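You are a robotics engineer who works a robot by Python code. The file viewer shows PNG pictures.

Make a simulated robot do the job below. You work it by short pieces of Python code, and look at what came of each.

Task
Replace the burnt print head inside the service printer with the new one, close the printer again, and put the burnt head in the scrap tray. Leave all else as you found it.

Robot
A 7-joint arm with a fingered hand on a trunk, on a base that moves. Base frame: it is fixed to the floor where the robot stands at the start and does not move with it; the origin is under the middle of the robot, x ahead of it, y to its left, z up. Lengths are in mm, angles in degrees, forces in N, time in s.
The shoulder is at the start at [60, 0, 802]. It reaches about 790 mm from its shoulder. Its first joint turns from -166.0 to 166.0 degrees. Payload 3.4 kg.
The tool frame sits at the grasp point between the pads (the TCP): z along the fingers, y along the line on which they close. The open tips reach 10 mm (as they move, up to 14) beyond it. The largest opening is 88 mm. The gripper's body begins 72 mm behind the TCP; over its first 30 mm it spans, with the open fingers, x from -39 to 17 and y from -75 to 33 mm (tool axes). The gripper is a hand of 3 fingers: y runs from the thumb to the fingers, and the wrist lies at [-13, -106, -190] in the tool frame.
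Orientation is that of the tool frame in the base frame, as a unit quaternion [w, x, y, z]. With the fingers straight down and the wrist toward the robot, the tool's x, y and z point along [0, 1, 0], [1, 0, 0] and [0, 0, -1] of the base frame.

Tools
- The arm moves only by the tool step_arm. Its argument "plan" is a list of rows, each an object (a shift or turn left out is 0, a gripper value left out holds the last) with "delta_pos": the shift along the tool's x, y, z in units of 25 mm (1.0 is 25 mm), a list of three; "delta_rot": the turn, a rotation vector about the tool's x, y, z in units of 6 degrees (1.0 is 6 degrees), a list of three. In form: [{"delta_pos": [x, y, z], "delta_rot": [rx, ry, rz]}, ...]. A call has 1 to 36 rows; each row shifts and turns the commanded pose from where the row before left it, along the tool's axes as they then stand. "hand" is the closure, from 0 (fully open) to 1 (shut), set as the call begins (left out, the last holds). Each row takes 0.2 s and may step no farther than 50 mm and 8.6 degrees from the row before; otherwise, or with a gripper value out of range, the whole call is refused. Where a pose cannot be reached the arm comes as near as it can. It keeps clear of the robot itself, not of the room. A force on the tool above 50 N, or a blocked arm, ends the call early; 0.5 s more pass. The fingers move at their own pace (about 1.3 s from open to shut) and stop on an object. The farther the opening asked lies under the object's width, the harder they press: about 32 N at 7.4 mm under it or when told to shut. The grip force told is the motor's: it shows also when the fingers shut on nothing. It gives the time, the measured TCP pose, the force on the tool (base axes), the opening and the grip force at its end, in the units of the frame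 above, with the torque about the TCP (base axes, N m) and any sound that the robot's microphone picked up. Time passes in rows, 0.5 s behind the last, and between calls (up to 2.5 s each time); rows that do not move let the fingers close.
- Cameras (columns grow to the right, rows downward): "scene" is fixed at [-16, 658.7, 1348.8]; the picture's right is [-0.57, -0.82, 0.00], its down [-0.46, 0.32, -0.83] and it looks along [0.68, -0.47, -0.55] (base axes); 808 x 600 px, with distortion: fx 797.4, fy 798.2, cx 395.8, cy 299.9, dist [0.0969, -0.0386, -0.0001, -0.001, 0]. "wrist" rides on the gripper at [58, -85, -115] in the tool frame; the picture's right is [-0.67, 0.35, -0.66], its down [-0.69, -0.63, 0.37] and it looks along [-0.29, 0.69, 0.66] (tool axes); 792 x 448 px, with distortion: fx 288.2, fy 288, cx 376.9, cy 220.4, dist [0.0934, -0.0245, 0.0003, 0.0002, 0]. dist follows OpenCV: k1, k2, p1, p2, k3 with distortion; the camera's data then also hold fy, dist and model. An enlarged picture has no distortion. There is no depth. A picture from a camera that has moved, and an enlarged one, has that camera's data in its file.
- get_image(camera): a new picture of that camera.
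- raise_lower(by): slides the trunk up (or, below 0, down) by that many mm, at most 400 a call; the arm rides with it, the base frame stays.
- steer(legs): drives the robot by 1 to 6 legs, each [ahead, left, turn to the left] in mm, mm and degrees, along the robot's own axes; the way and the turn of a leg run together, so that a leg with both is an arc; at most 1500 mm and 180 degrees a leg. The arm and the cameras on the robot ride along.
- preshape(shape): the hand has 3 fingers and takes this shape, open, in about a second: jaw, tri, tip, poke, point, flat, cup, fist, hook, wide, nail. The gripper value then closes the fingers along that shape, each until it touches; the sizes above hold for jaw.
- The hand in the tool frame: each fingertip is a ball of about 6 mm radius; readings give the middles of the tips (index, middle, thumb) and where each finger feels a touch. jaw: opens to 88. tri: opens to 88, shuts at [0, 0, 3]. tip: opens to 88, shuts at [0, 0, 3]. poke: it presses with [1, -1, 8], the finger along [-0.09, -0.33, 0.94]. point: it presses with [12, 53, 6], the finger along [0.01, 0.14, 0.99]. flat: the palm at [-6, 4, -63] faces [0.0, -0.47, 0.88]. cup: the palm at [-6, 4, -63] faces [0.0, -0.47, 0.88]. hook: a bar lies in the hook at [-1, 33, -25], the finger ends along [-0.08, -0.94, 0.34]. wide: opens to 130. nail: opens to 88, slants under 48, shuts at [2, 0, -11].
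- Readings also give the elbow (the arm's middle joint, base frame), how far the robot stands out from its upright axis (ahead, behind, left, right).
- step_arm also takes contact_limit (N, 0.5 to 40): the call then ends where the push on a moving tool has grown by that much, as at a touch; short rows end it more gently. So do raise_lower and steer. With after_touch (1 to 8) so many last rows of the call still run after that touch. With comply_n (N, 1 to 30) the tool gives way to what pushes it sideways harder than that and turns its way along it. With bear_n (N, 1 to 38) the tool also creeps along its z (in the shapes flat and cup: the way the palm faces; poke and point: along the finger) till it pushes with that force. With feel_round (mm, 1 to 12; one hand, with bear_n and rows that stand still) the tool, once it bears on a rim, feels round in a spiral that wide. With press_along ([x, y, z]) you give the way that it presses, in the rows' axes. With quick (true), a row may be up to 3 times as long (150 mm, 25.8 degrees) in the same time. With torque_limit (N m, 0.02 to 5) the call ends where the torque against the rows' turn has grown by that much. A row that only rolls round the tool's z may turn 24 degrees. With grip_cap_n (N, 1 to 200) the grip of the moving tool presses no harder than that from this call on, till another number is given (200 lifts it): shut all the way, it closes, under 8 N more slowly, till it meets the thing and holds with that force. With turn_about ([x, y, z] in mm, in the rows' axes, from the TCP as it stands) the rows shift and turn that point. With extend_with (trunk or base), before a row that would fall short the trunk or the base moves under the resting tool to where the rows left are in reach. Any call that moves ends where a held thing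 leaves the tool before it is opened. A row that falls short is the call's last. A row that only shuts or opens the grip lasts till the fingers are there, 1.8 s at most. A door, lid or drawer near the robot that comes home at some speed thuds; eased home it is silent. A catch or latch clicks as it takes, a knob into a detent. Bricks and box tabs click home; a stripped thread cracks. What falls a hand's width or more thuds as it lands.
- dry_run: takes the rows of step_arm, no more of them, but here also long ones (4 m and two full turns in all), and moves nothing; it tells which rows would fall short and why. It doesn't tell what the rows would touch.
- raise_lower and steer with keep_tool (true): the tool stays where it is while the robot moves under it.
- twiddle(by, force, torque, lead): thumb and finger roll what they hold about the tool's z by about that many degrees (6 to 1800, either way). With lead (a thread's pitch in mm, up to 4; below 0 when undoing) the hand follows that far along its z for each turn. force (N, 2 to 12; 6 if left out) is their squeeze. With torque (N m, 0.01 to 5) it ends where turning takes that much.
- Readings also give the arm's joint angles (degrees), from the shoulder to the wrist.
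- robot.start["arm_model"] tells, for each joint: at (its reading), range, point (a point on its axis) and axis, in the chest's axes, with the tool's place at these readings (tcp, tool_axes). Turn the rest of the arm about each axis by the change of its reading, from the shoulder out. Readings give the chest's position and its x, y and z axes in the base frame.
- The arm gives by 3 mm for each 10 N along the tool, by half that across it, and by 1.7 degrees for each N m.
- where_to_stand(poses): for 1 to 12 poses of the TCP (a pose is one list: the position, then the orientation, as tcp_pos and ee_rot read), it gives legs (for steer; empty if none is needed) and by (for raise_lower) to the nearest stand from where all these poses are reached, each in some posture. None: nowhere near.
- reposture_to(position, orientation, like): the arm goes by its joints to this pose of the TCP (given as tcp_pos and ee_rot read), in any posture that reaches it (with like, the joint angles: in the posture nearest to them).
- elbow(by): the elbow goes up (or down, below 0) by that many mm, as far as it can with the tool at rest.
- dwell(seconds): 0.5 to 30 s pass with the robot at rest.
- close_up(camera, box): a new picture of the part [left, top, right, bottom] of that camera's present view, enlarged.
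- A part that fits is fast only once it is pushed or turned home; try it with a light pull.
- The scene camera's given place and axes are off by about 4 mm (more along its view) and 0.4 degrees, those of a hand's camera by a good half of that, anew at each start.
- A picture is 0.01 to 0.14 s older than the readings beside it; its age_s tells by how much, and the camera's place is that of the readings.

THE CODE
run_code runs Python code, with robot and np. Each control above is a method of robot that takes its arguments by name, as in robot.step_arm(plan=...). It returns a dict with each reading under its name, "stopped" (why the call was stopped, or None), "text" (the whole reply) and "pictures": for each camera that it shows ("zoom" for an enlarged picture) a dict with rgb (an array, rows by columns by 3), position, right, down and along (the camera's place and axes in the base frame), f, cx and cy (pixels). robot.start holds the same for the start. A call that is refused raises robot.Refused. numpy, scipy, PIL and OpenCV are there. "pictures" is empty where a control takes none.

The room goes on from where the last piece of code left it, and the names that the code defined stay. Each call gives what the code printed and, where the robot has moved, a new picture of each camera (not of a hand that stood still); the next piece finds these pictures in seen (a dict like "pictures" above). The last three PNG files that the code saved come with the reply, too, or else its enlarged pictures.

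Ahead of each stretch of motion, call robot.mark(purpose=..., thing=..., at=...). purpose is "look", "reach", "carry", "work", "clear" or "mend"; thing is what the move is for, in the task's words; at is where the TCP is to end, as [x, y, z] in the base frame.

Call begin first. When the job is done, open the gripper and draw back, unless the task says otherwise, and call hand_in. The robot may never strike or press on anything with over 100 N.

Request:
begin()

```text
The code runs in /workdir/runs/start0.
t: 0.0
tcp_pos: [456.6, 35.1, 1006.1]
ee_rot: [0.0, 0.708, 0.707, 0.0]
wrist_force: [-0.5, -0.7, -0.1]
wrist_torque: [0.01, 0.02, -0.02]
gripper_width: 87.5
finger_force: 0.1
shape: jaw
fingertips: [[5.2, 49.2, 1.8], [-9.1, 50.2, 2.5], [-0.5, -49.9, 1.4]]
joint angles: [-1.1, -5.6, 2.6, 77.1, -2.2, 71.5, 3.8]
elbow: [70.5, -0.2, 1064.3]
trunk travel left (down, up): [-275.0, 315.0]
robot x, y, heading: [-1.1, -0.3, 0.0]
stands out: [521.0, 245.0, 281.0, 236.0]
chest position: [-0.5, 1.9, 800.7]
chest axes: [[1.0, 0.0, 0.0005], [0.0, 1.0, -0.0006], [-0.0005, 0.0006, 1.0]]
at 0 s; pictures: scene, wrist
```

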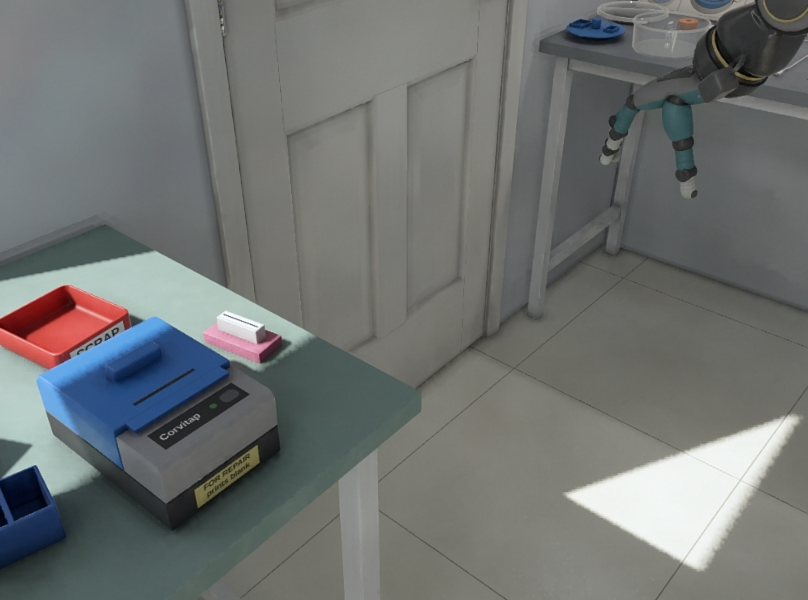

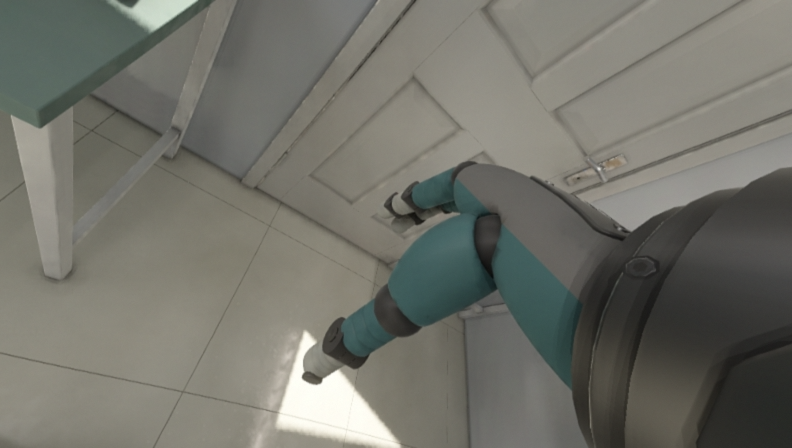

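```python
print(robot.start.keys())
for k,v in robot.start.items():
    if k not in('pictures','text'): print(k,v)
print({k:v for k,v in robot.start['pictures']['scene'].items() if k!='rgb'})
print({k:v for k,v in robot.start['pictures']['wrist'].items() if k!='rgb'})
from PIL import Image
r=robot.close_up(camera='scene',box=[20,290,320,540]); Image.fromarray(r['pictures']['zoom']['rgb']).save('a.png')
print({k:v for k,v in r['pictures']['zoom'].items() if k!='rgb'})
r=robot.close_up(camera='scene',box=[180,280,315,380]); Image.fromarray(r['pictures']['zoom']['rgb']).save('b.png')
r=robot.close_up(camera='scene',box=[0,260,190,400]); Image.fromarray(r['pictures']['zoom']['rgb']).save('c.png')
```

```text
dict_keys(['stopped', 'text', 't', 'tcp_pos', 'ee_rot', 'wrist_force', 'wrist_torque', 'gripper_width', 'finger_force', 'shape', 'fingertips', 'joint angles', 'elbow', 'trunk travel left (down, up)', 'robot x, y, heading', 'stands out', 'chest position', 'chest axes', 'pictures', 'arm_model'])
stopped None
t 0.0
tcp_pos [456.6, 35.1, 1006.1]
ee_rot [0.0, 0.708, 0.707, 0.0]
wrist_force [-0.5, -0.7, -0.1]
wrist_torque [0.01, 0.02, -0.02]
gripper_width 87.5
finger_force 0.1
shape jaw
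fingertips [[5.2, 49.2, 1.8], [-9.1, 50.2, 2.5], [-0.5, -49.9, 1.4]]
joint angles [-1.1, -5.6, 2.6, 77.1, -2.2, 71.5, 3.8]
elbow [70.5, -0.2, 1064.3]
trunk travel left (down, up) [-275.0, 315.0]
robot x, y, heading [-1.1, -0.3, 0.0]
stands out [521.0, 245.0, 281.0, 236.0]
chest position [-0.5, 1.9, 800.7]
chest axes [[1.0, 0.0, 0.0005], [0.0, 1.0, -0.0006], [-0.0005, 0.0006, 1.0]]
arm_model {'at': [-1.13, -5.58, 2.63, 77.12, -2.17, 71.54, 3.85], 'range': [[-164.0, 164.0], [-84.0, 118.0], [-147.0, 147.0], [2.0, 147.0], [-164.0, 164.0], [-115.0, 115.0], [-172.0, 172.0]], 'point': [[60.3, -0.4, -153.2], [60.4, -0.5, 0.3], [52.9, -0.7, 78.1], [69.2, 1.1, 262.8], [152.5, 6.8, 326.7], [352.5, 20.2, 393.5], [394.6, 20.2, 337.6]], 'axis': [[-0.0005, 0.0006, -1.0], [-0.0198, 0.9998, 0.0006], [-0.0967, -0.0025, 0.9953], [-0.0655, 0.9978, -0.0038], [0.9466, 0.0634, 0.3161], [-0.0535, 0.9978, -0.0397], [0.6014, 0.0004, -0.799]], 'slides': [False, False, False, False, False, False, False], 'tcp': [458.3, 33.0, 203.6], 'tool_axes': [[0.0001, 1.0, 0.0006], [1.0, -0.0001, -0.0005], [-0.0005, 0.0006, -1.0]]}
{'position': array([ -16. ,  658.7, 1348.8]), 'right': array([-0.568, -0.823,  0.   ]), 'down': array([-0.4566,  0.3151, -0.832 ]), 'along': array([ 0.6848, -0.4725, -0.5548]), 'f': 797.4, 'cx': 395.8, 'cy': 299.9, 'fy': 798.2, 'dist': array([ 0.0969, -0.0386, -0.0001, -0.001 ,  0.    ]), 'model': 'radial', 'age_s': 0.069}
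{'position': array([ 371.5,   91.4, 1120.9]), 'right': array([ 0.3493, -0.6689,  0.6561]), 'down': array([-0.6288, -0.6866, -0.3651]), 'along': array([ 0.6947, -0.285 , -0.6604]), 'f': 288.2, 'cx': 376.9, 'cy': 220.4, 'fy': 288.0, 'dist': array([ 0.0934, -0.0245,  0.0003,  0.0002,  0.    ]), 'model': 'radial', 'age_s': 0.035}
{'position': array([ -16. ,  658.7, 1348.8]), 'right': array([-0.568, -0.823,  0.   ]), 'down': array([-0.4566,  0.3151, -0.832 ]), 'along': array([ 0.6848, -0.4725, -0.5548]), 'f': 1941.5, 'cx': 943.7, 'cy': 23.9, 'age_s': 0.069}
at 0 s; pictures: a.png, b.png, c.png
```

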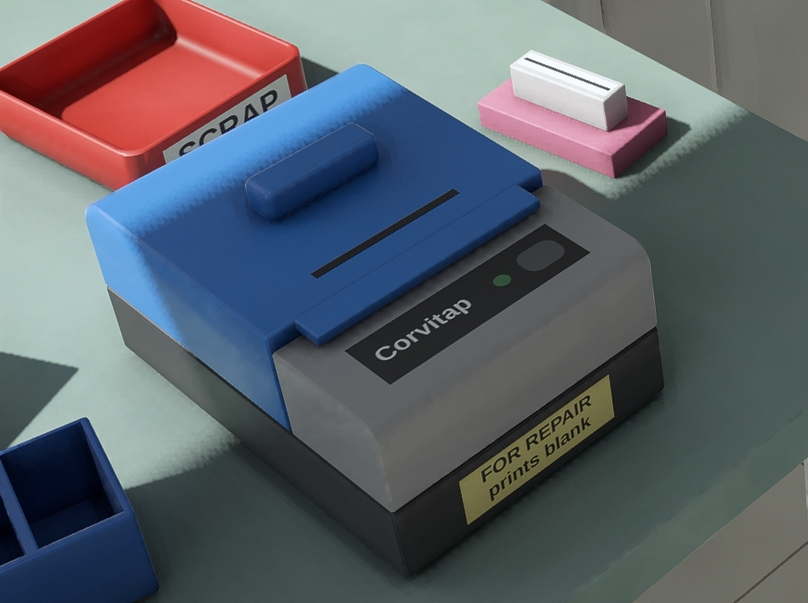

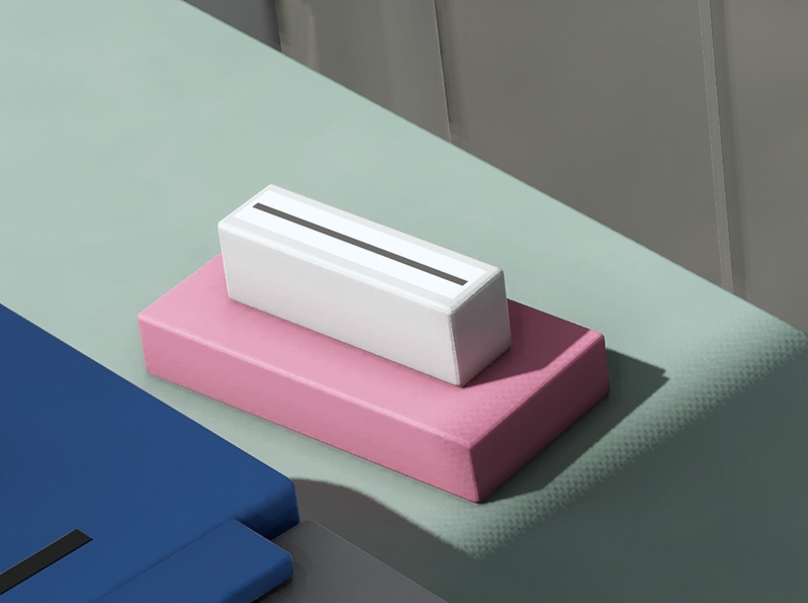

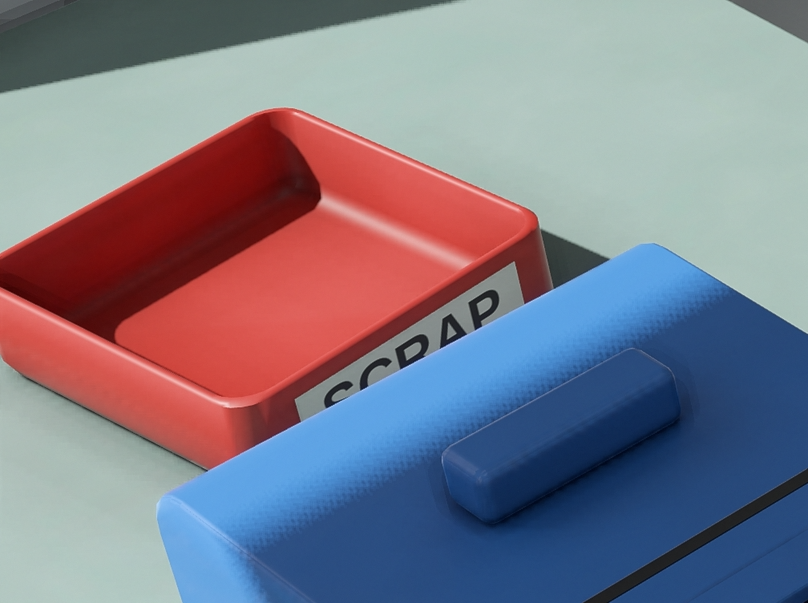

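```python
import cv2
def ray(p,u,v):
    if 'dist' in p and p['dist'] is not None:
        K=np.array([[p['f'],0,p['cx']],[0,p.get('fy',p['f']),p['cy']],[0,0,1]])
        x,y=cv2.undistortPoints(np.array([[[u,v]]],float),K,np.array(p['dist'],float)).ravel()
    else:
        x=(u-p['cx'])/p['f'];y=(v-p['cy'])/p.get('fy',p['f'])
    d=np.array(p['right'])*x+np.array(p['down'])*y+np.array(p['along'])
    return np.array(p['position'],float),d/np.linalg.norm(d)
def onz(p,u,v,z):
    o,d=ray(p,u,v);return o+d*(z-o[2])/d[2]
def tri(*rs):
    A=np.zeros((3,3));b=np.zeros(3)
    for o,d in rs:
        M=np.eye(3)-np.outer(d,d);A+=M;b+=M@o
    X=np.linalg.solve(A,b)
    return X,[round(float(np.linalg.norm(np.cross(X-o,d))),1) for o,d in rs]
def proj(p,X):
    X=np.array(X,float)-p['position'];x=X@p['right']/(X@p['along']);y=X@p['down']/(X@p['along'])
    if 'dist' in p and p['dist'] is not None:
        k1,k2,p1,p2,k3=p['dist'];r2=x*x+y*y;k=1+k1*r2+k2*r2*r2+k3*r2**3
        x,y=x*k+2*p1*x*y+p2*(r2+2*x*x),y*k+p1*(r2+2*y*y)+2*p2*x*y
    return np.array([p['f']*x+p['cx'],p.get('fy',p['f'])*y+p['cy']])
def zoom(cam,box,name):
    r=robot.close_up(camera=cam,box=box);p=r['pictures']['zoom'];Image.fromarray(p['rgb']).save(name);return p
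np.set_printoptions(precision=1,suppress=True)
S0=robot.start['pictures']['scene'];W0=robot.start['pictures']['wrist']
za=zoom('wrist',[0,0,240,140],'a.png')
zb=zoom('scene',[320,350,455,450],'b.png')
zc=zoom('scene',[20,340,160,480],'c.png')
print(tri(ray(S0,421,391),ray(W0,40,105)))
```

```text
(array([508.9, 268.3, 800.9]), [5.0, 5.0])
at 0 s; pictures: a.png, b.png, c.png
```

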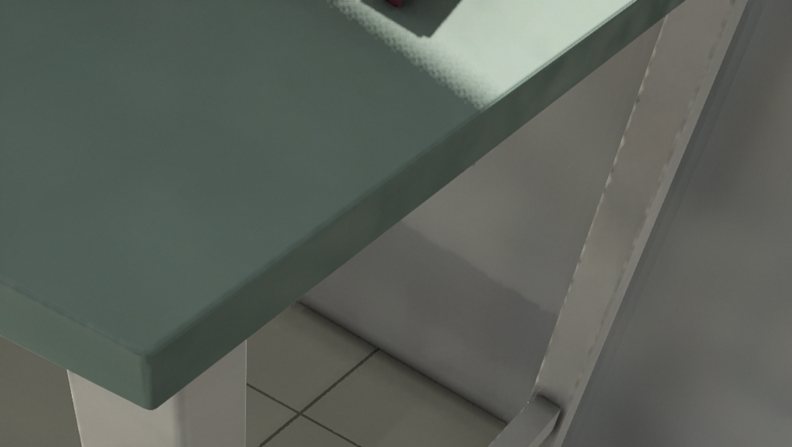

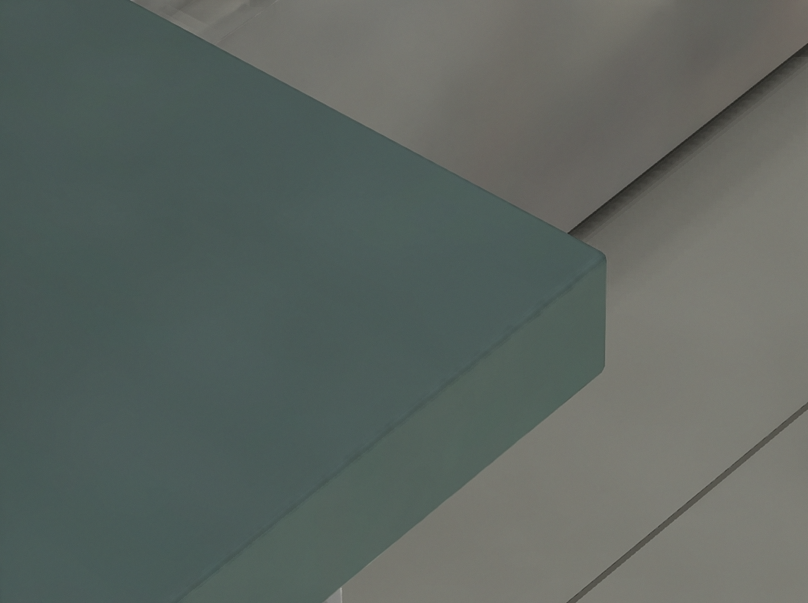

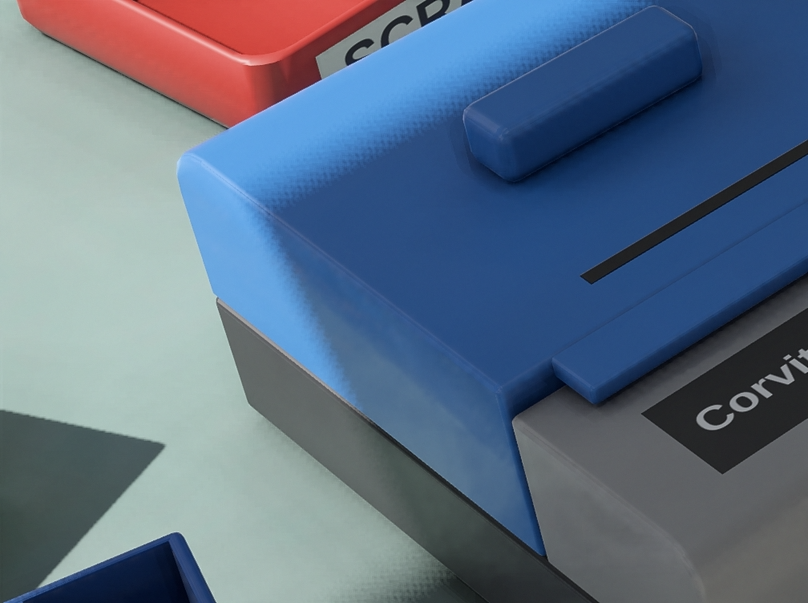

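```python
print(tri(ray(zb,605,258),ray(za,148,357)))
print(tri(ray(zb,603,370),ray(za,152,410)))
zp=zoom('scene',[20,290,320,540],'a.png')
zh=zoom('scene',[180,280,315,380],'b.png')
zt=zoom('scene',[0,260,190,400],'c.png')
print('foam corner',tri(ray(zh,478,502),ray(za,400,8)))
for Z in (795,800):
    print(Z)
    for n,uv in dict(pr_fl=(408,577),pr_fr=(663,391),pr_bl=(126,347)).items(): print(n,onz(zp,*uv,Z))
    for n,uv in dict(f1=(478,502),f2=(147,372),f3=(609,391)).items(): print(n,onz(zh,*uv,Z))
    for uv in [(421,391),(104,224),(190,597),(0,266)]: print('table',onz(S0,*uv,Z))
```

```text
(array([507.7, 267.3, 797.3]), [3.1, 3.1])
(array([507.4, 267.6, 771.3]), [3.2, 3.2])
foam corner (array([685.1, 370.8, 770.7]), [4.8, 4.8])
795
pr_fl [481.6 549.8 795. ]
pr_fr [513.3 430.1 795. ]
pr_bl [661.4 600.  795. ]
f1 [648.5 383.9 795. ]
f2 [720.9 418.  795. ]
f3 [665.1 347.9 795. ]
table [508.1 264.4 795. ]
table [1067.4  420.6  795. ]
table [410.6 562.8 795. ]
table [1026.7  567.2  795. ]
800
pr_fl [477.1 550.8 800. ]
pr_fr [508.5 432.2 800. ]
pr_bl [655.3 600.6 800. ]
f1 [642.5 386.4 800. ]
f2 [714.3 420.2 800. ]
f3 [659.  350.7 800. ]
table [503.4 267.9 800. ]
table [1057.6  422.7  800. ]
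table [406.8 563.6 800. ]
table [1017.3  568.   800. ]
at 0 s; pictures: a.png, b.png, c.png
```

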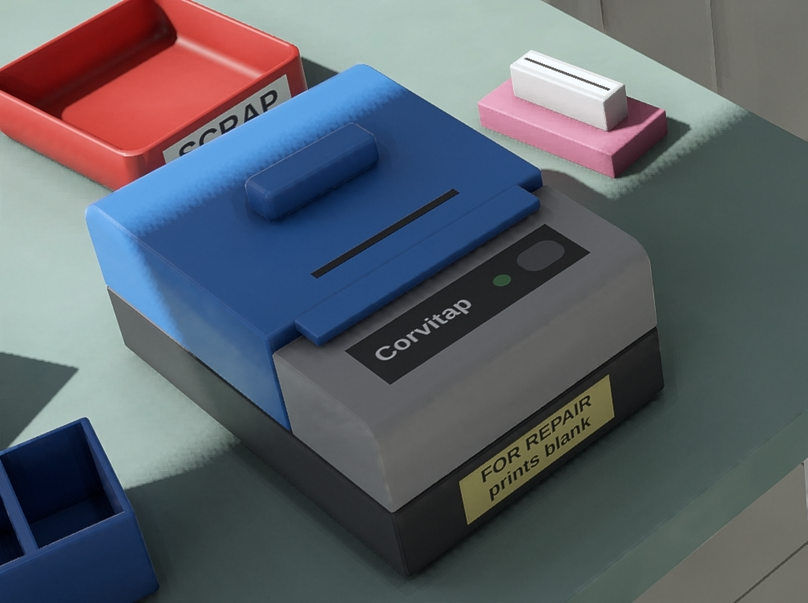

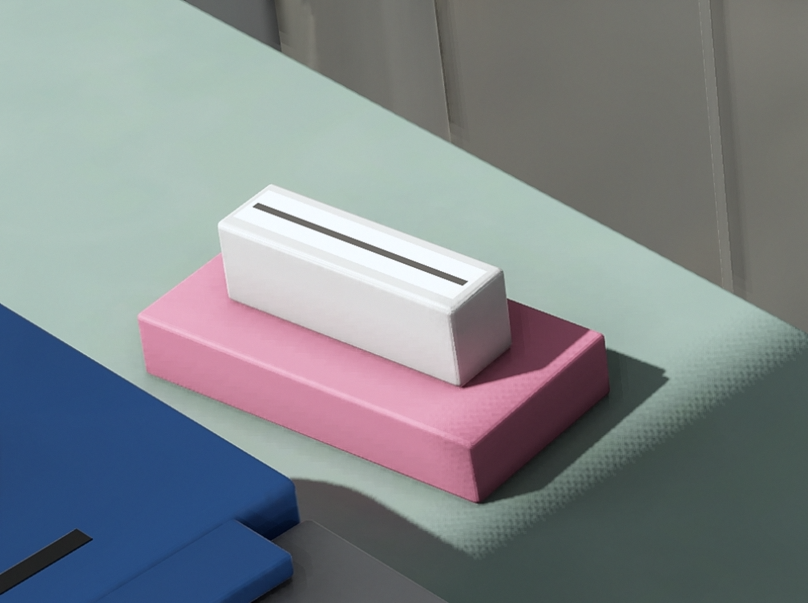

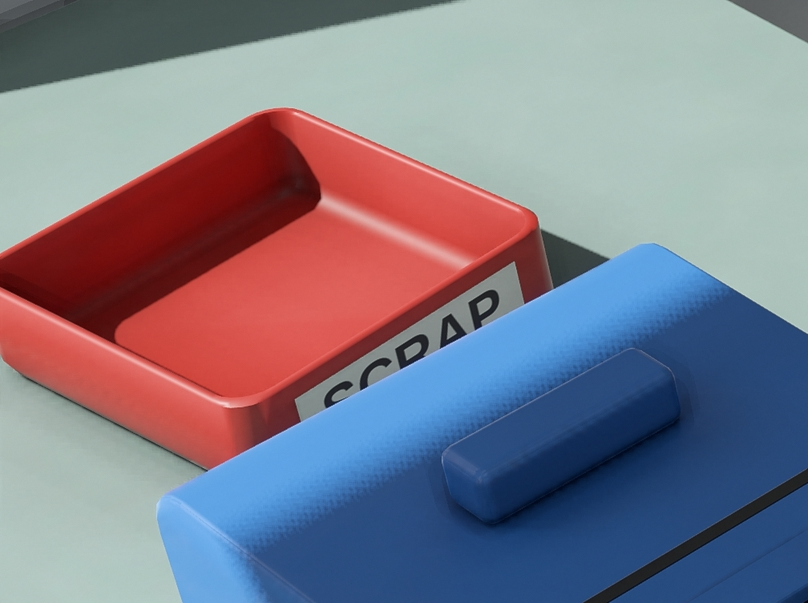

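```python
Z=797
FL=onz(zp,408,577,Z);FR=onz(zp,663,391,Z);BL=onz(zp,126,347,Z)
U=(BL-FL)/np.linalg.norm(BL-FL);V=np.array([-U[1],U[0],0]);print(FL,FR,BL,np.degrees(np.arctan2(U[1],U[0])),np.degrees(np.arctan2(*(FL-FR)[[1,0]]))-90)
def onplane(p,u,v,P0,n):
    o,d=ray(p,u,v);return o+d*((P0-o)@n)/(d@n)
def loc(X): return np.array([(X-FL)@U,(X-FL)@V,X[2]])
for n,uv in dict(base_top_fl=(396,511),base_top_bl=(108,288),cover_bl=(87,210),cover_fl=(272,337),cover_fl_low=(290,430),front_top=(277,351)).items(): print(n,loc(onplane(zp,*uv,FL,V)))
print(loc(FR),loc(BL))
for zz in (868,872,876):
    print(zz)
    for n,uv in dict(cfl=(272,337),cfr=(541,172),cbr=(365,65),cbl=(87,210),lipl=(296,320),lipl2=(319,338),lipr=(538,198),grip_bfl=(270,222),grip_bfr=(378,161),slot1=(313,275),slot2=(458,191)).items(): print(' ',n,loc(onz(zp,*uv,zz)))
```

```text
[479.8 550.2 797. ] [511.4 430.9 797. ] [659.  600.2 797. ] 15.593696973467832 14.828627779755152
base_top_fl [ -2.1   0.  832.6]
base_top_bl [185.4  -0.  829.3]
cover_bl [181.9   0.  871.3]
cover_fl [ 56.5  -0.  879.5]
cover_fl_low [ 61.2   0.  830.8]
front_top [ 55.4   0.  873.5]
[  -1.6 -123.4  797. ] [186.1  -0.  797. ]
868
  cfl [ 68.8  -5.8 868. ]
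  cfr [  68.7 -130.8  868. ]
  cbr [ 185.  -131.3  868. ]
  cbl [186.2  -1.6 868. ]
  lipl [ 69.8 -16.6 868. ]
  lipl2 [ 55.4 -16.3 868. ]
  lipr [  56.8 -119.2  868. ]
  grip_bfl [125.1 -43.1 868. ]
  grip_bfr [124.7 -93.4 868. ]
  slot1 [ 86.  -35.3 868. ]
  slot2 [  84.5 -101.8  868. ]
872
  cfl [ 64.5  -3.8 872. ]
  cfr [  64.3 -127.7  872. ]
  cbr [ 179.7 -128.3  872. ]
  cbl [181.    0.4 872. ]
  lipl [ 65.5 -14.5 872. ]
  lipl2 [ 51.2 -14.2 872. ]
  lipr [  52.6 -116.2  872. ]
  grip_bfl [120.3 -40.7 872. ]
  grip_bfr [120.  -90.7 872. ]
  slot1 [ 81.6 -33.  872. ]
  slot2 [ 80. -99. 872.]
876
  cfl [ 60.2  -1.8 876. ]
  cfr [  60.  -124.7  876. ]
  cbr [ 174.5 -125.2  876. ]
  cbl [175.7   2.4 876. ]
  lipl [ 61.2 -12.4 876. ]
  lipl2 [ 47.  -12.1 876. ]
  lipr [  48.4 -113.2  876. ]
  grip_bfl [115.5 -38.4 876. ]
  grip_bfr [115.2 -87.9 876. ]
  slot1 [ 77.1 -30.7 876. ]
  slot2 [ 75.6 -96.2 876. ]
at 0 s; pictures: none, as the robot has not moved
```

```python
def W(u,v,z): return np.array([*(FL+u*U+v*V)[:2],z])
def vert(p,top,bot,z0):
    B=onz(p,*bot,z0);o,d=ray(p,*top)
    t=((B-o)[:2]@d[:2])/(d[:2]@d[:2]);return B,(o+t*d)
B,T=vert(zh,(472,447),(478,502),797);print('foam',loc(B),loc(T));zf=T[2]
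B,T=vert(zh,(452,314),(460,387),zf);print('head',loc(B),loc(T));zhd=T[2]
for uv in [(218,224),(272,184),(505,270),(452,314)]: print('head top',loc(onz(zh,*uv,zhd)))
for uv in [(138,317),(472,447),(605,335)]: print('foam top',loc(onz(zh,*uv,zf)))
for uv in [(283,108),(540,215),(236,408),(-25,270)]: print('tray',loc(onz(zt,*uv,829)))
for uv in [(20,375),(207,468)]: print('tray b',loc(onz(zt,*uv,797)))
B,T=vert(zt,(485,476),(491,526),877);print('grip',loc(B),loc(T))
for uv in [(441,452),(636,346),(674,370),(485,476)]: print('grip top',loc(onz(zt,*uv,T[2])))
for uv in [(421,391),(104,224),(190,597),(0,266),(66,537),(10,565)]: print('table',loc(onz(S0,*uv,797)))
zg=zoom('scene',[90,320,225,420],'a.png')
zg2=zoom('scene',[160,330,295,430],'b.png')
```

```text
foam [ 115.8 -204.   797. ] [ 115.7 -204.1  809.8]
head [ 131.1 -215.   809.8] [ 131.  -215.1  826.5]
head top [ 186.8 -206.3  826.5]
head top [ 189.3 -221.6  826.5]
head top [ 133.9 -230.9  826.5]
head top [ 131.  -215.1  826.5]
foam top [ 194.7 -190.8  809.8]
foam top [ 115.7 -204.1  809.8]
foam top [ 122.3 -243.6  809.8]
tray [ 371.4 -135.6  829. ]
tray [ 271.5 -150.2  829. ]
tray [257.5 -52.8 829. ]
tray [362.7 -41.4 829. ]
tray b [357.7 -42.  797. ]
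tray b [283.9 -52.3 797. ]
grip [113.3 -38.3 877. ] [112.7 -39.4 890.2]
grip top [126.9 -38.2 890.2]
grip top [126.6 -87.7 890.2]
grip top [112.8 -87.7 890.2]
grip top [112.7 -39.4 890.2]
table [ -51.  -281.1  797. ]
table [ 527.6 -281.   797. ]
table [-64.6  31.4 797. ]
table [ 527.8 -129.4  797. ]
table [ 64.3  60.  797. ]
table [ 73.7 103.4 797. ]
at 0 s; pictures: a.png, b.png
```

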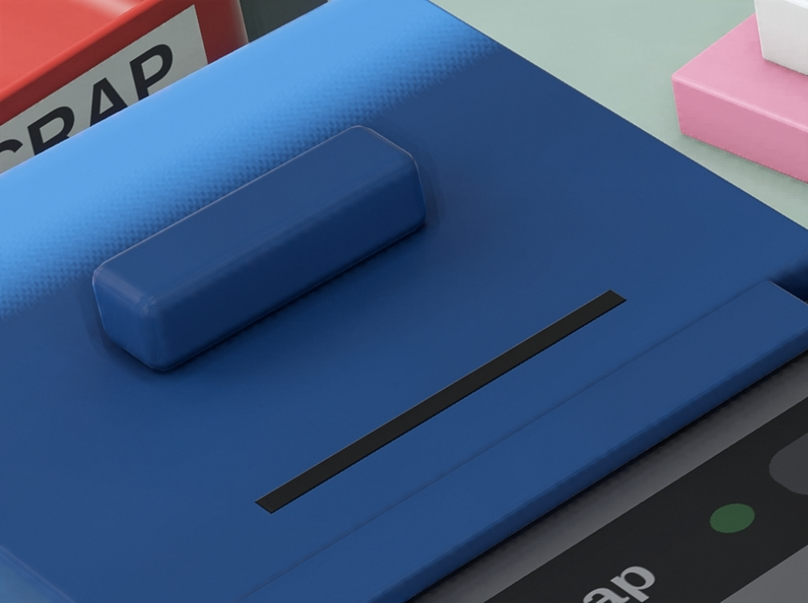

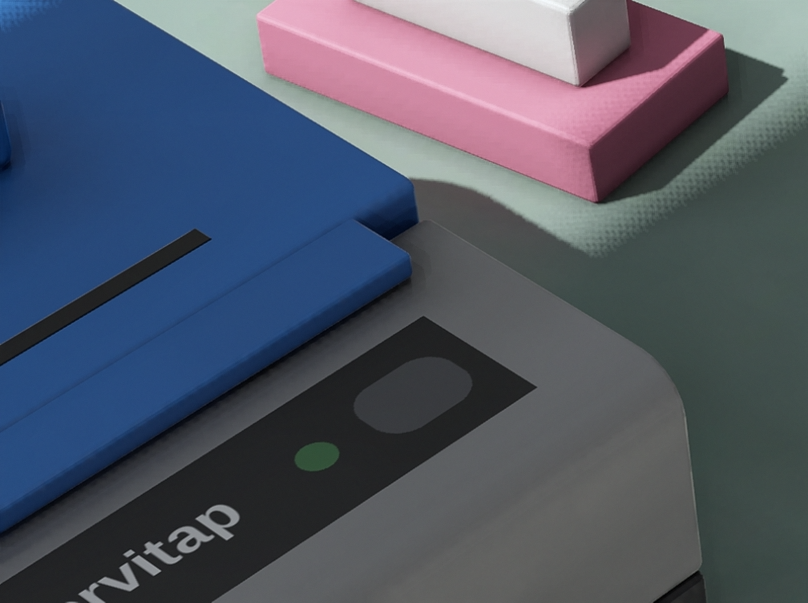

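```python
from scipy.spatial.transform import Rotation as Rot, Slerp
from scipy.optimize import least_squares
AM=robot.start['arm_model']
def fk(q):
    R=np.eye(3);t=np.zeros(3);pts=[]
    for i in range(7):
        a=np.array(AM['axis'][i]);p=np.array(AM['point'][i]);pts.append(R@p+t)
        Ri=Rot.from_rotvec(a/np.linalg.norm(a)*np.radians(q[i]-AM['at'][i])).as_matrix()
        t=t+R@(p-Ri@p);R=R@Ri
    return R@np.array(AM['tcp'])+t,R@np.array(AM['tool_axes']).T,pts
def down(yaw,pitch=0):
    # tool y points along heading yaw; pitch>0 leans fingers forward (along y)
    c,s=np.cos(np.radians(yaw)),np.sin(np.radians(yaw))
    R=np.array([[-s,c,0],[c,s,0],[0,0,-1]],float).T
    return R@Rot.from_rotvec([-np.radians(pitch),0,0]).as_matrix()
def quat(R): x,y,z,w=Rot.from_matrix(R).as_quat();return [w,x,y,z]
def Rq(q): return Rot.from_quat([q[1],q[2],q[3],q[0]]).as_matrix()
def ik(P,R,base,h,zc,q0=None):
    Rb=Rot.from_euler('z',h,degrees=True).as_matrix();Pc=Rb.T@(P-np.array([base[0],base[1],zc]));Rc=Rb.T@R
    q0=np.array(AM['at']) if q0 is None else q0
    def f(q):
        p,r,_=fk(q);return np.r_[p-Pc,200*Rot.from_matrix(r@Rc.T).as_rotvec(),0.01*(q-q0)]
    rg=np.array(AM['range']);s=least_squares(f,q0,bounds=(rg[:,0],rg[:,1]))
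    return s.x,np.linalg.norm(s.fun[:6])
H=15.4
poses=dict(grip=(W(120,-63,884),down(H)),lift=(W(120,-63,970),down(H)),park=(W(35,-205,850),down(H)),old=(W(120,-63,845),down(H)),tray=(W(316,-95,812),down(H)),newL=(W(160,-218,818),down(H+9+90)),newR=(W(160,-218,818),down(H+9-90)))
for (u,v,zc) in [(-360,-150,900),(-360,-150,1000),(-380,-200,950)]:
    b=W(u,v,0);print(u,v,zc,b)
    for n,(P,R) in poses.items(): q,e=ik(P,R,b,H,zc);print('  ',n,q,round(e,1),fk(q)[2][3][2]+zc)
print(robot.where_to_stand(poses=[list(P)+quat(R) for n,(P,R) in poses.items() if n!='newR'])['text'])
print(robot.where_to_stand(poses=[list(P)+quat(R) for n,(P,R) in poses.items() if n!='newL'])['text'])
```

```text
-360 -150 900 [173.4 309.    0. ]
   grip [ -4.8  -2.6   8.7 115.2 -14.8  32.   23.7] 0.0 1161.966013819807
   lift [ -4.4  -5.4   8.7 102.1  -9.8  47.4  17.7] 0.0 1162.7377339642885
   park [ -4.  -19.8 -17.6 137.2   6.4  25.8 -19.4] 0.0 1156.3866430642086
   old [ -6.4   0.5   7.3 119.5 -19.8  25.1  29.1] 0.0 1160.4258951601464
   tray [-5.1 43.9 -0.  63.9 -5.3 35.4  8.3] 0.0 1064.2340448545888
   newL [  34.1   47.9   27.9   60.6   13.9   89.4 -112.9] 0.0 1052.3674107899815
   newR [-20.8  26.2 -20.   92.6 -32.2  62.3  99.2] 0.0 1119.6700152020214
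-360 -150 1000 [173.4 309.    0. ]
   grip [-18.1   7.4  -4.6 124.2 -32.3  14.5  42.7] 0.0 1254.180067224388
   lift [ -5.2  -1.6   8.4 116.9 -16.4  29.5  25.4] 0.0 1261.557556388981
   park [  0.8  -3.6 -15.1 145.1  73.9   9.1 -87.1] 0.1 1262.2587137200503
   old [-44.7  15.4 -32.9 125.7 -10.7   5.4  25.8] 0.0 1243.7635409280163
   tray [-6.2 52.4 -2.  68.4 -4.8 22.3  9.4] 0.0 1131.8964127229535
   newL [  36.1   56.9   30.    65.9    8.8   77.5 -117.1] 0.0 1117.4411677715884
   newR [-32.3  41.1 -35.   96.7 -20.5  46.8 100. ] 0.0 1178.078254873464
-380 -200 950 [167.5 255.4   0. ]
   grip [-17.5   8.4   3.5 112.3 -29.2  27.2  43.2] 0.0 1202.9502763938895
   lift [-11.5   3.    9.6 102.3 -19.9  41.3  32. ] 0.0 1208.5794459735703
   park [ -3.5 -10.   -6.8 139.8   4.2  13.2  -7.3] 0.0 1212.6533380151286
   old [-25.3  12.4  -4.9 115.2 -34.   20.6  49.5] 0.0 1197.2479267356662
   tray [-11.6  55.1  -2.8  54.1  -7.4  34.6  15.4] 0.0 1071.3119448450425
   newL [  29.4   53.3   30.1   62.    11.6   80.6 -109.9] 0.0 1081.9382453253775
   newR [-29.4  37.4 -25.1  87.1 -25.5  60.7 103.2] 0.0 1138.197618660433
legs: [[225.0, 375.0, 0.0]]
by: 100.0
legs: [[225.0, 375.0, 0.0]]
by: 100.0
at 0 s; pictures: scene, wrist
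```

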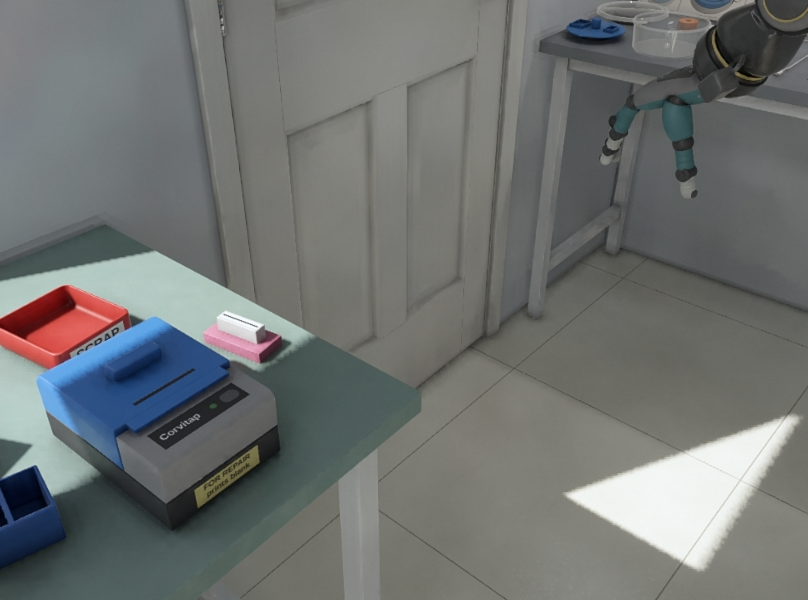

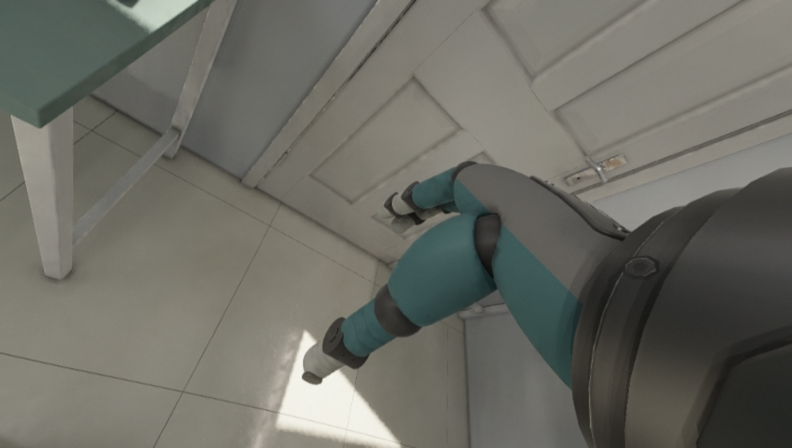

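```python
b=W(-365,-140,0);d=b[:2]-np.array([-1.1,-0.3]);th=np.radians(H)
leg=np.array([[np.cos(th/2),np.sin(th/2)],[-np.sin(th/2),np.cos(th/2)]])@d/np.sinc(th/2/np.pi);print(b,leg)
robot.mark(purpose='reach',thing='printer cover',at=list(W(92,-105,1066)))
r=robot.raise_lower(by=60);print(r['text'])
r=robot.steer(legs=[[float(leg[0]),float(leg[1]),H]]);print(r['text'])
```

```text
[165.9 317.3   0. ] [208.6 293.2]
t: 1.3
tcp_pos: [457.7, 34.6, 1064.7]
ee_rot: [0.001, 0.708, 0.707, 0.0]
wrist_force: [0.1, 0.5, -0.4]
wrist_torque: [0.02, -0.01, 0.01]
gripper_width: 87.6
finger_force: 0.1
shape: jaw
fingertips: [[5.2, 49.2, 1.8], [-9.1, 50.2, 2.5], [-0.5, -49.9, 1.4]]
joint angles: [-1.8, -5.7, 2.0, 77.3, -2.3, 71.5, 3.9]
elbow: [66.5, 3.3, 1124.4]
trunk travel left (down, up): [-335.0, 255.0]
robot x, y, heading: [-1.1, -0.3, 0.0]
stands out: [521.0, 245.0, 281.0, 236.0]
chest position: [-1.0, 0.8, 861.1]
chest axes: [[1.0, 0.0, 0.0005], [0.0, 1.0, -0.0006], [-0.0005, 0.0006, 1.0]]
t: 3.7
tcp_pos: [598.5, 472.2, 1066.3]
ee_rot: [0.001, 0.606, 0.795, 0.001]
wrist_force: [-0.4, -1.2, 0.0]
wrist_torque: [0.05, 0.0, 0.02]
gripper_width: 87.6
finger_force: 0.1
shape: jaw
fingertips: [[5.2, 49.2, 1.8], [-9.1, 50.2, 2.5], [-0.5, -49.9, 1.4]]
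joint angles: [-1.8, -5.5, 2.0, 77.0, -2.3, 71.6, 3.9]
elbow: [234.0, 339.2, 1121.9]
trunk travel left (down, up): [-334.0, 256.0]
robot x, y, heading: [163.2, 319.9, 15.4]
stands out: [521.0, 279.0, 280.0, 270.0]
chest position: [165.0, 318.4, 861.1]
chest axes: [[0.9637, 0.2671, 0.0008], [-0.2671, 0.9637, -0.0002], [-0.0008, 0.0, 1.0]]
at 4 s; pictures: scene, wrist
```

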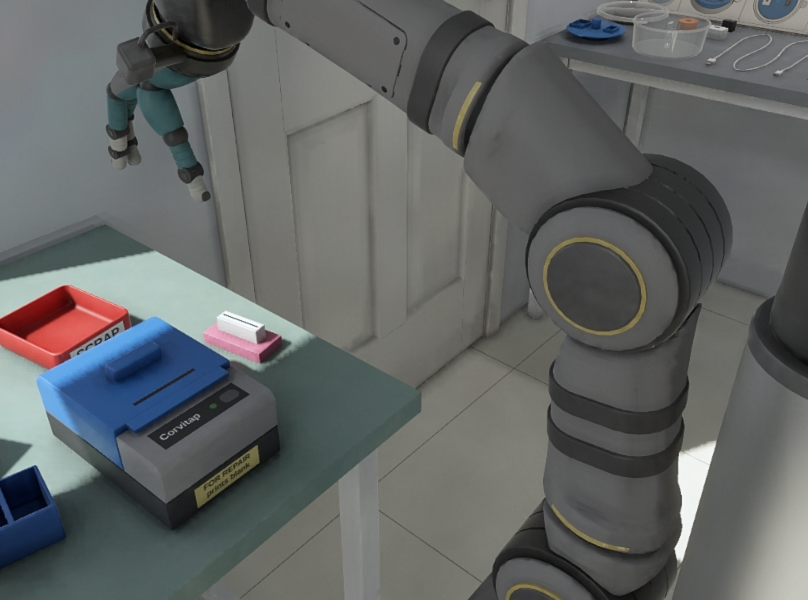

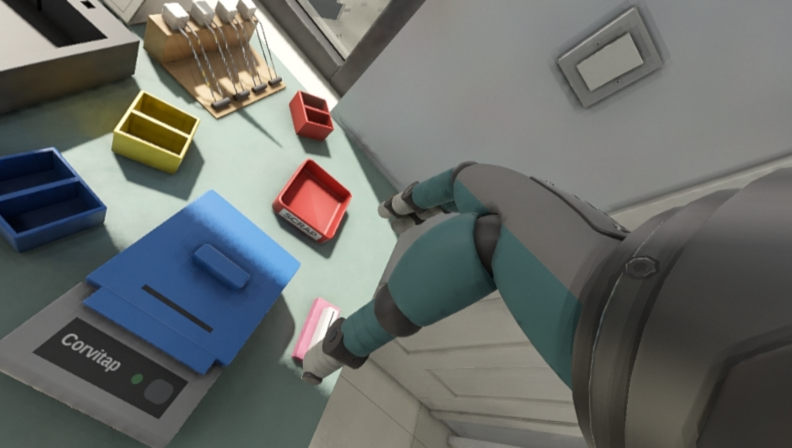

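```python
W1=seen['wrist'];S1=seen['scene']
w1a=zoom('wrist',[70,180,330,390],'a.png')
w1b=zoom('wrist',[160,225,292,325],'b.png')
w1c=zoom('wrist',[250,150,400,390],'c.png')
print(w1a['rgb'].shape,w1b['rgb'].shape,w1c['rgb'].shape)
```

```text
(447, 792, 3) (447, 792, 3) (447, 792, 3)
at 4 s; pictures: a.png, b.png, c.png
```

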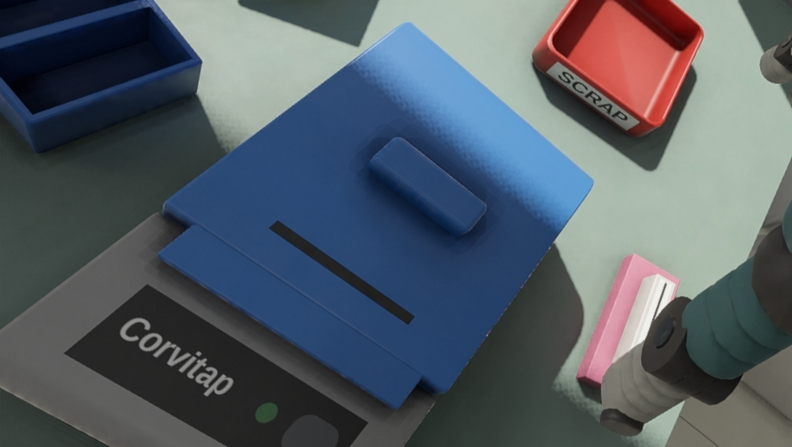

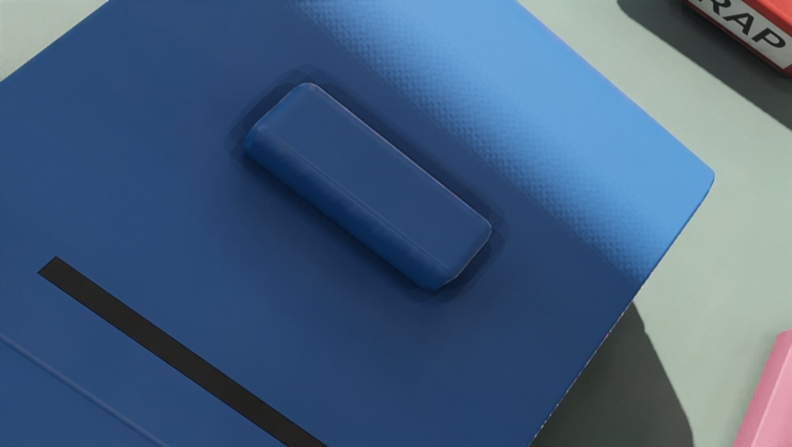

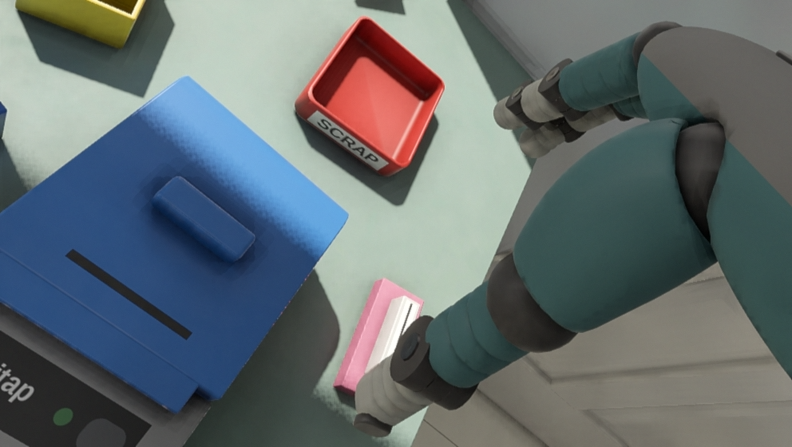

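```python
pairs={'slot_fl':((zg,272,513),(w1a,269,227)),'slot_bl':((zg,254,501),(w1a,276,220)),'slot_fr':((zg,627,300),(w1a,408,325)),'slot_br':((zg,610,290),(w1a,415,318)),
'lab_bl':((zp,345,350),(w1a,147,284)),'lab_fl':((zp,390,384),(w1a,64,353)),'lab_br':((zg2,423,317),(w1a,367,419)),'led':((zg2,317,456),(w1a,266,412)),
'grip_bl':((zg,92,268),(w1b,307,80)),'grip_br':((zg,358,123),(w1b,495,228)),
'foam_bl':((zh,138,317),(w1a,632,253)),'foam_fl_bot':((zh,478,502),(w1a,577,377)),'head_line_b':((zh,256,206),(w1a,666,283)),
'scrap_tr':((zt,514,262),(w1a,641,122)),'scrap_tl':((zt,295,399),(w1a,556,62))}
for n,(a,b) in pairs.items():
    X,e=tri(ray(*a),ray(*b));print(n,loc(X),e)
```

```text
slot_fl [ 74.5 -29.3 876.9] [1.3, 1.3]
slot_bl [ 77.8 -28.9 877.7] [1.1, 1.1]
slot_fr [ 74.1 -94.2 876.8] [1.4, 1.4]
slot_br [ 77.8 -94.2 877. ] [1.0, 1.0]
lab_bl [ 40.9 -16.2 870.9] [1.1, 1.1]
lab_fl [ 15.  -16.1 870.5] [1.1, 1.1]
lab_br [  41.2 -106.7  870.1] [2.2, 2.2]
led [ 27.7 -75.7 870.6] [1.6, 1.6]
grip_bl [126.8 -37.1 891.6] [1.2, 1.2]
grip_br [127.5 -86.  890.7] [1.1, 1.1]
foam_bl [ 196.6 -189.2  809.1] [2.5, 2.5]
foam_fl_bot [ 121.3 -205.8  792.1] [2.0, 2.0]
head_line_b [ 187.5 -213.5  825.7] [2.1, 2.1]
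scrap_tr [ 272.6 -138.9  819.5] [1.4, 1.4]
scrap_tl [259.3 -67.2 822.7] [1.1, 1.1]
at 4 s; pictures: none, as the robot has not moved
```

```python
last=r
def cur(): return np.array(last['tcp_pos'],float),Rq(last['ee_rot'])
def rows_for(wps,speed=150,wspeed=35,start=None,ease=True,minrows=2,smooth=0):
    """wps: list of (P,R). returns rows along the (rounded) polyline with eased ends"""
    P0,R0=cur() if start is None else start
    Ps=[P0]+[np.array(w[0],float) for w in wps];Rs=[R0]+[w[1] for w in wps]
    T=[0]
    for i in range(1,len(Ps)):
        a=np.degrees(Rot.from_matrix(Rs[i-1].T@Rs[i]).magnitude())
        T.append(T[-1]+max(np.linalg.norm(Ps[i]-Ps[i-1])/speed,a/wspeed,1e-3))
    T=np.array(T);sl=Slerp(T,Rot.from_matrix(np.array(Rs)));Pa=np.array(Ps)
    n=max(minrows,int(np.ceil(T[-1]/0.2))+(2 if ease else 0))
    w=np.ones(n)
    if ease and n>=4: w[0]=0.4;w[1]=0.8;w[-1]=0.3;w[-2]=0.65
    ts=np.clip(np.cumsum(w)/w.sum()*T[-1],0,T[-1])
    pp=np.array([[np.interp(t,T,Pa[:,k]) for k in range(3)] for t in ts])
    for _ in range(smooth):
        full=np.vstack([P0,pp]);full[1:-1]=0.25*full[:-2]+0.5*full[1:-1]+0.25*full[2:];pp=full[1:]
    rows=[];P,R=P0,R0
    for t,Pn in zip(ts,pp):
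        Rn=sl(t).as_matrix()
        rows.append(dict(delta_pos=[float(x) for x in R.T@(Pn-P)/25],delta_rot=[float(x) for x in np.degrees(Rot.from_matrix(R.T@Rn).as_rotvec())/6]))
        P,R=Pn,Rn
    return rows
def show(r):
    P=np.array(r['tcp_pos']);R=Rq(r['ee_rot'])
    print('loc',loc(P),'yaw %.1f'%np.degrees(np.arctan2(R[1,1],R[0,1])),'zaxis',np.round(R[:,2]*100,1))
    print(r['text'])
def go(wps,speed=150,wspeed=35,smooth=0,ease=True,extra=0,start=None,**kw):
    global last
    rows=rows_for(wps,speed,wspeed,smooth=smooth,ease=ease,start=start)+[{}]*extra
    last=robot.step_arm(plan=rows,**kw);show(last);return last
def hold(n=1,**kw):
    global last
    last=robot.step_arm(plan=[dict(delta_pos=[0,0,0]) for _ in range(n)],**kw);show(last);return last
G=W(120,-62,888.5)
robot.mark(purpose='reach',thing='printer cover',at=list(G))
go([(W(120,-62,918),down(H))],hand=0.55)
```

```text
loc [119.2 -62.1 917.1] yaw 15.5 zaxis [   0.    0. -100.]
t: 6.7
tcp_pos: [611.3, 522.5, 917.1]
ee_rot: [0.0, 0.605, 0.796, 0.0]
wrist_force: [0.2, 0.4, -0.1]
wrist_torque: [-0.01, 0.0, -0.02]
gripper_width: 39.9
finger_force: 0.0
shape: jaw
fingertips: [[5.1, 25.4, 2.8], [-9.4, 25.8, 2.9], [-0.4, -26.7, 2.2]]
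joint angles: [-4.0, -4.7, 7.1, 104.1, -8.9, 44.5, 15.6]
elbow: [232.5, 342.0, 1124.7]
joints allow a turn about the tool's z of: [100.0, -120.0]
trunk travel left (down, up): [-334.0, 256.0]
robot x, y, heading: [163.1, 319.7, 15.4]
stands out: [539.0, 279.0, 281.0, 270.0]
chest position: [165.1, 318.6, 861.1]
chest axes: [[0.9637, 0.2669, 0.0005], [-0.2669, 0.9637, -0.0006], [-0.0006, 0.0005, 1.0]]
at 7 s; pictures: scene, wrist
```

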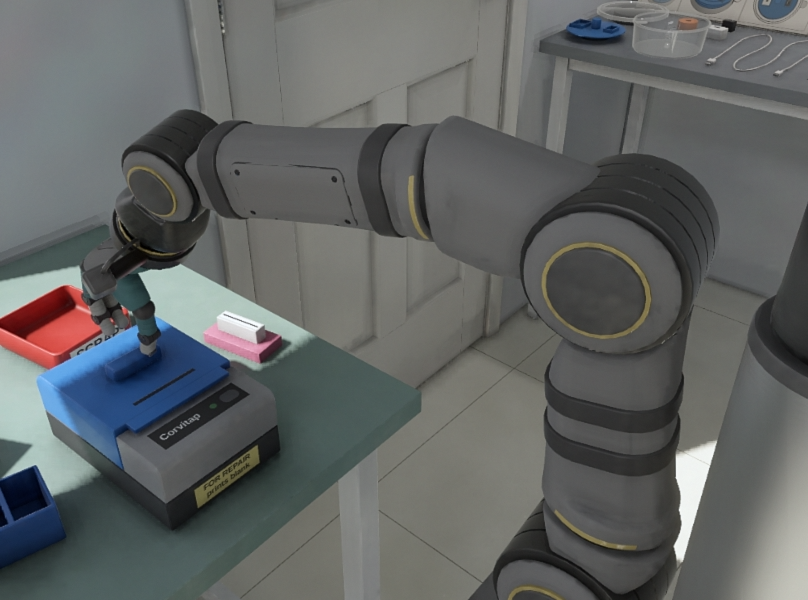

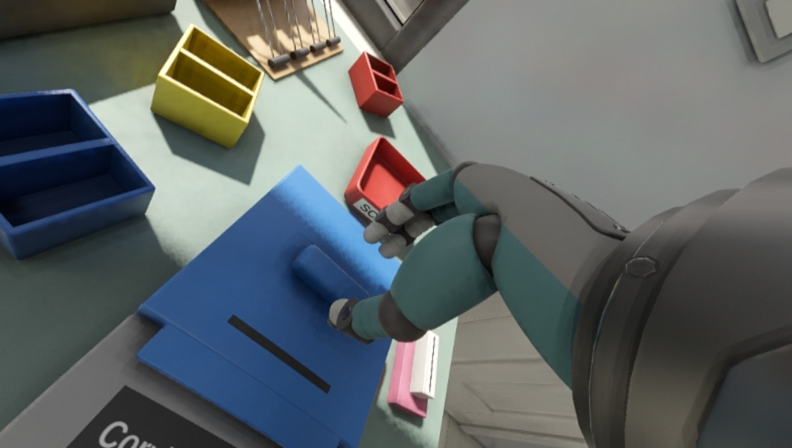

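```python
W2=seen['wrist']
w2a=zoom('wrist',[200,220,400,400],'a.png')
w2b=zoom('wrist',[340,320,480,425],'b.png')
s2=zoom('scene',[60,280,200,400],'c.png')
def tips(r=None):
    r=r or last;P=np.array(r['tcp_pos']);R=Rq(r['ee_rot']);return [P+R@np.array(t) for t in r['fingertips']]
for t in tips(): print(proj(s2,t),proj(w2a,t))
for X in [(74.5,-29.3,876.9),(74.1,-94.2,876.8),(126.8,-37.1,891.6)]: print(proj(w2a,W(*X)))
```

```text
[285.4 237.1] [575.7  42.1]
[351.8 202. ] [617.4  82.2]
[479.9 329.7] [496.1 252.1]
[212.3 260.2]
[460.7 440.7]
[423.1  69.1]
at 7 s; pictures: a.png, b.png, c.png
```

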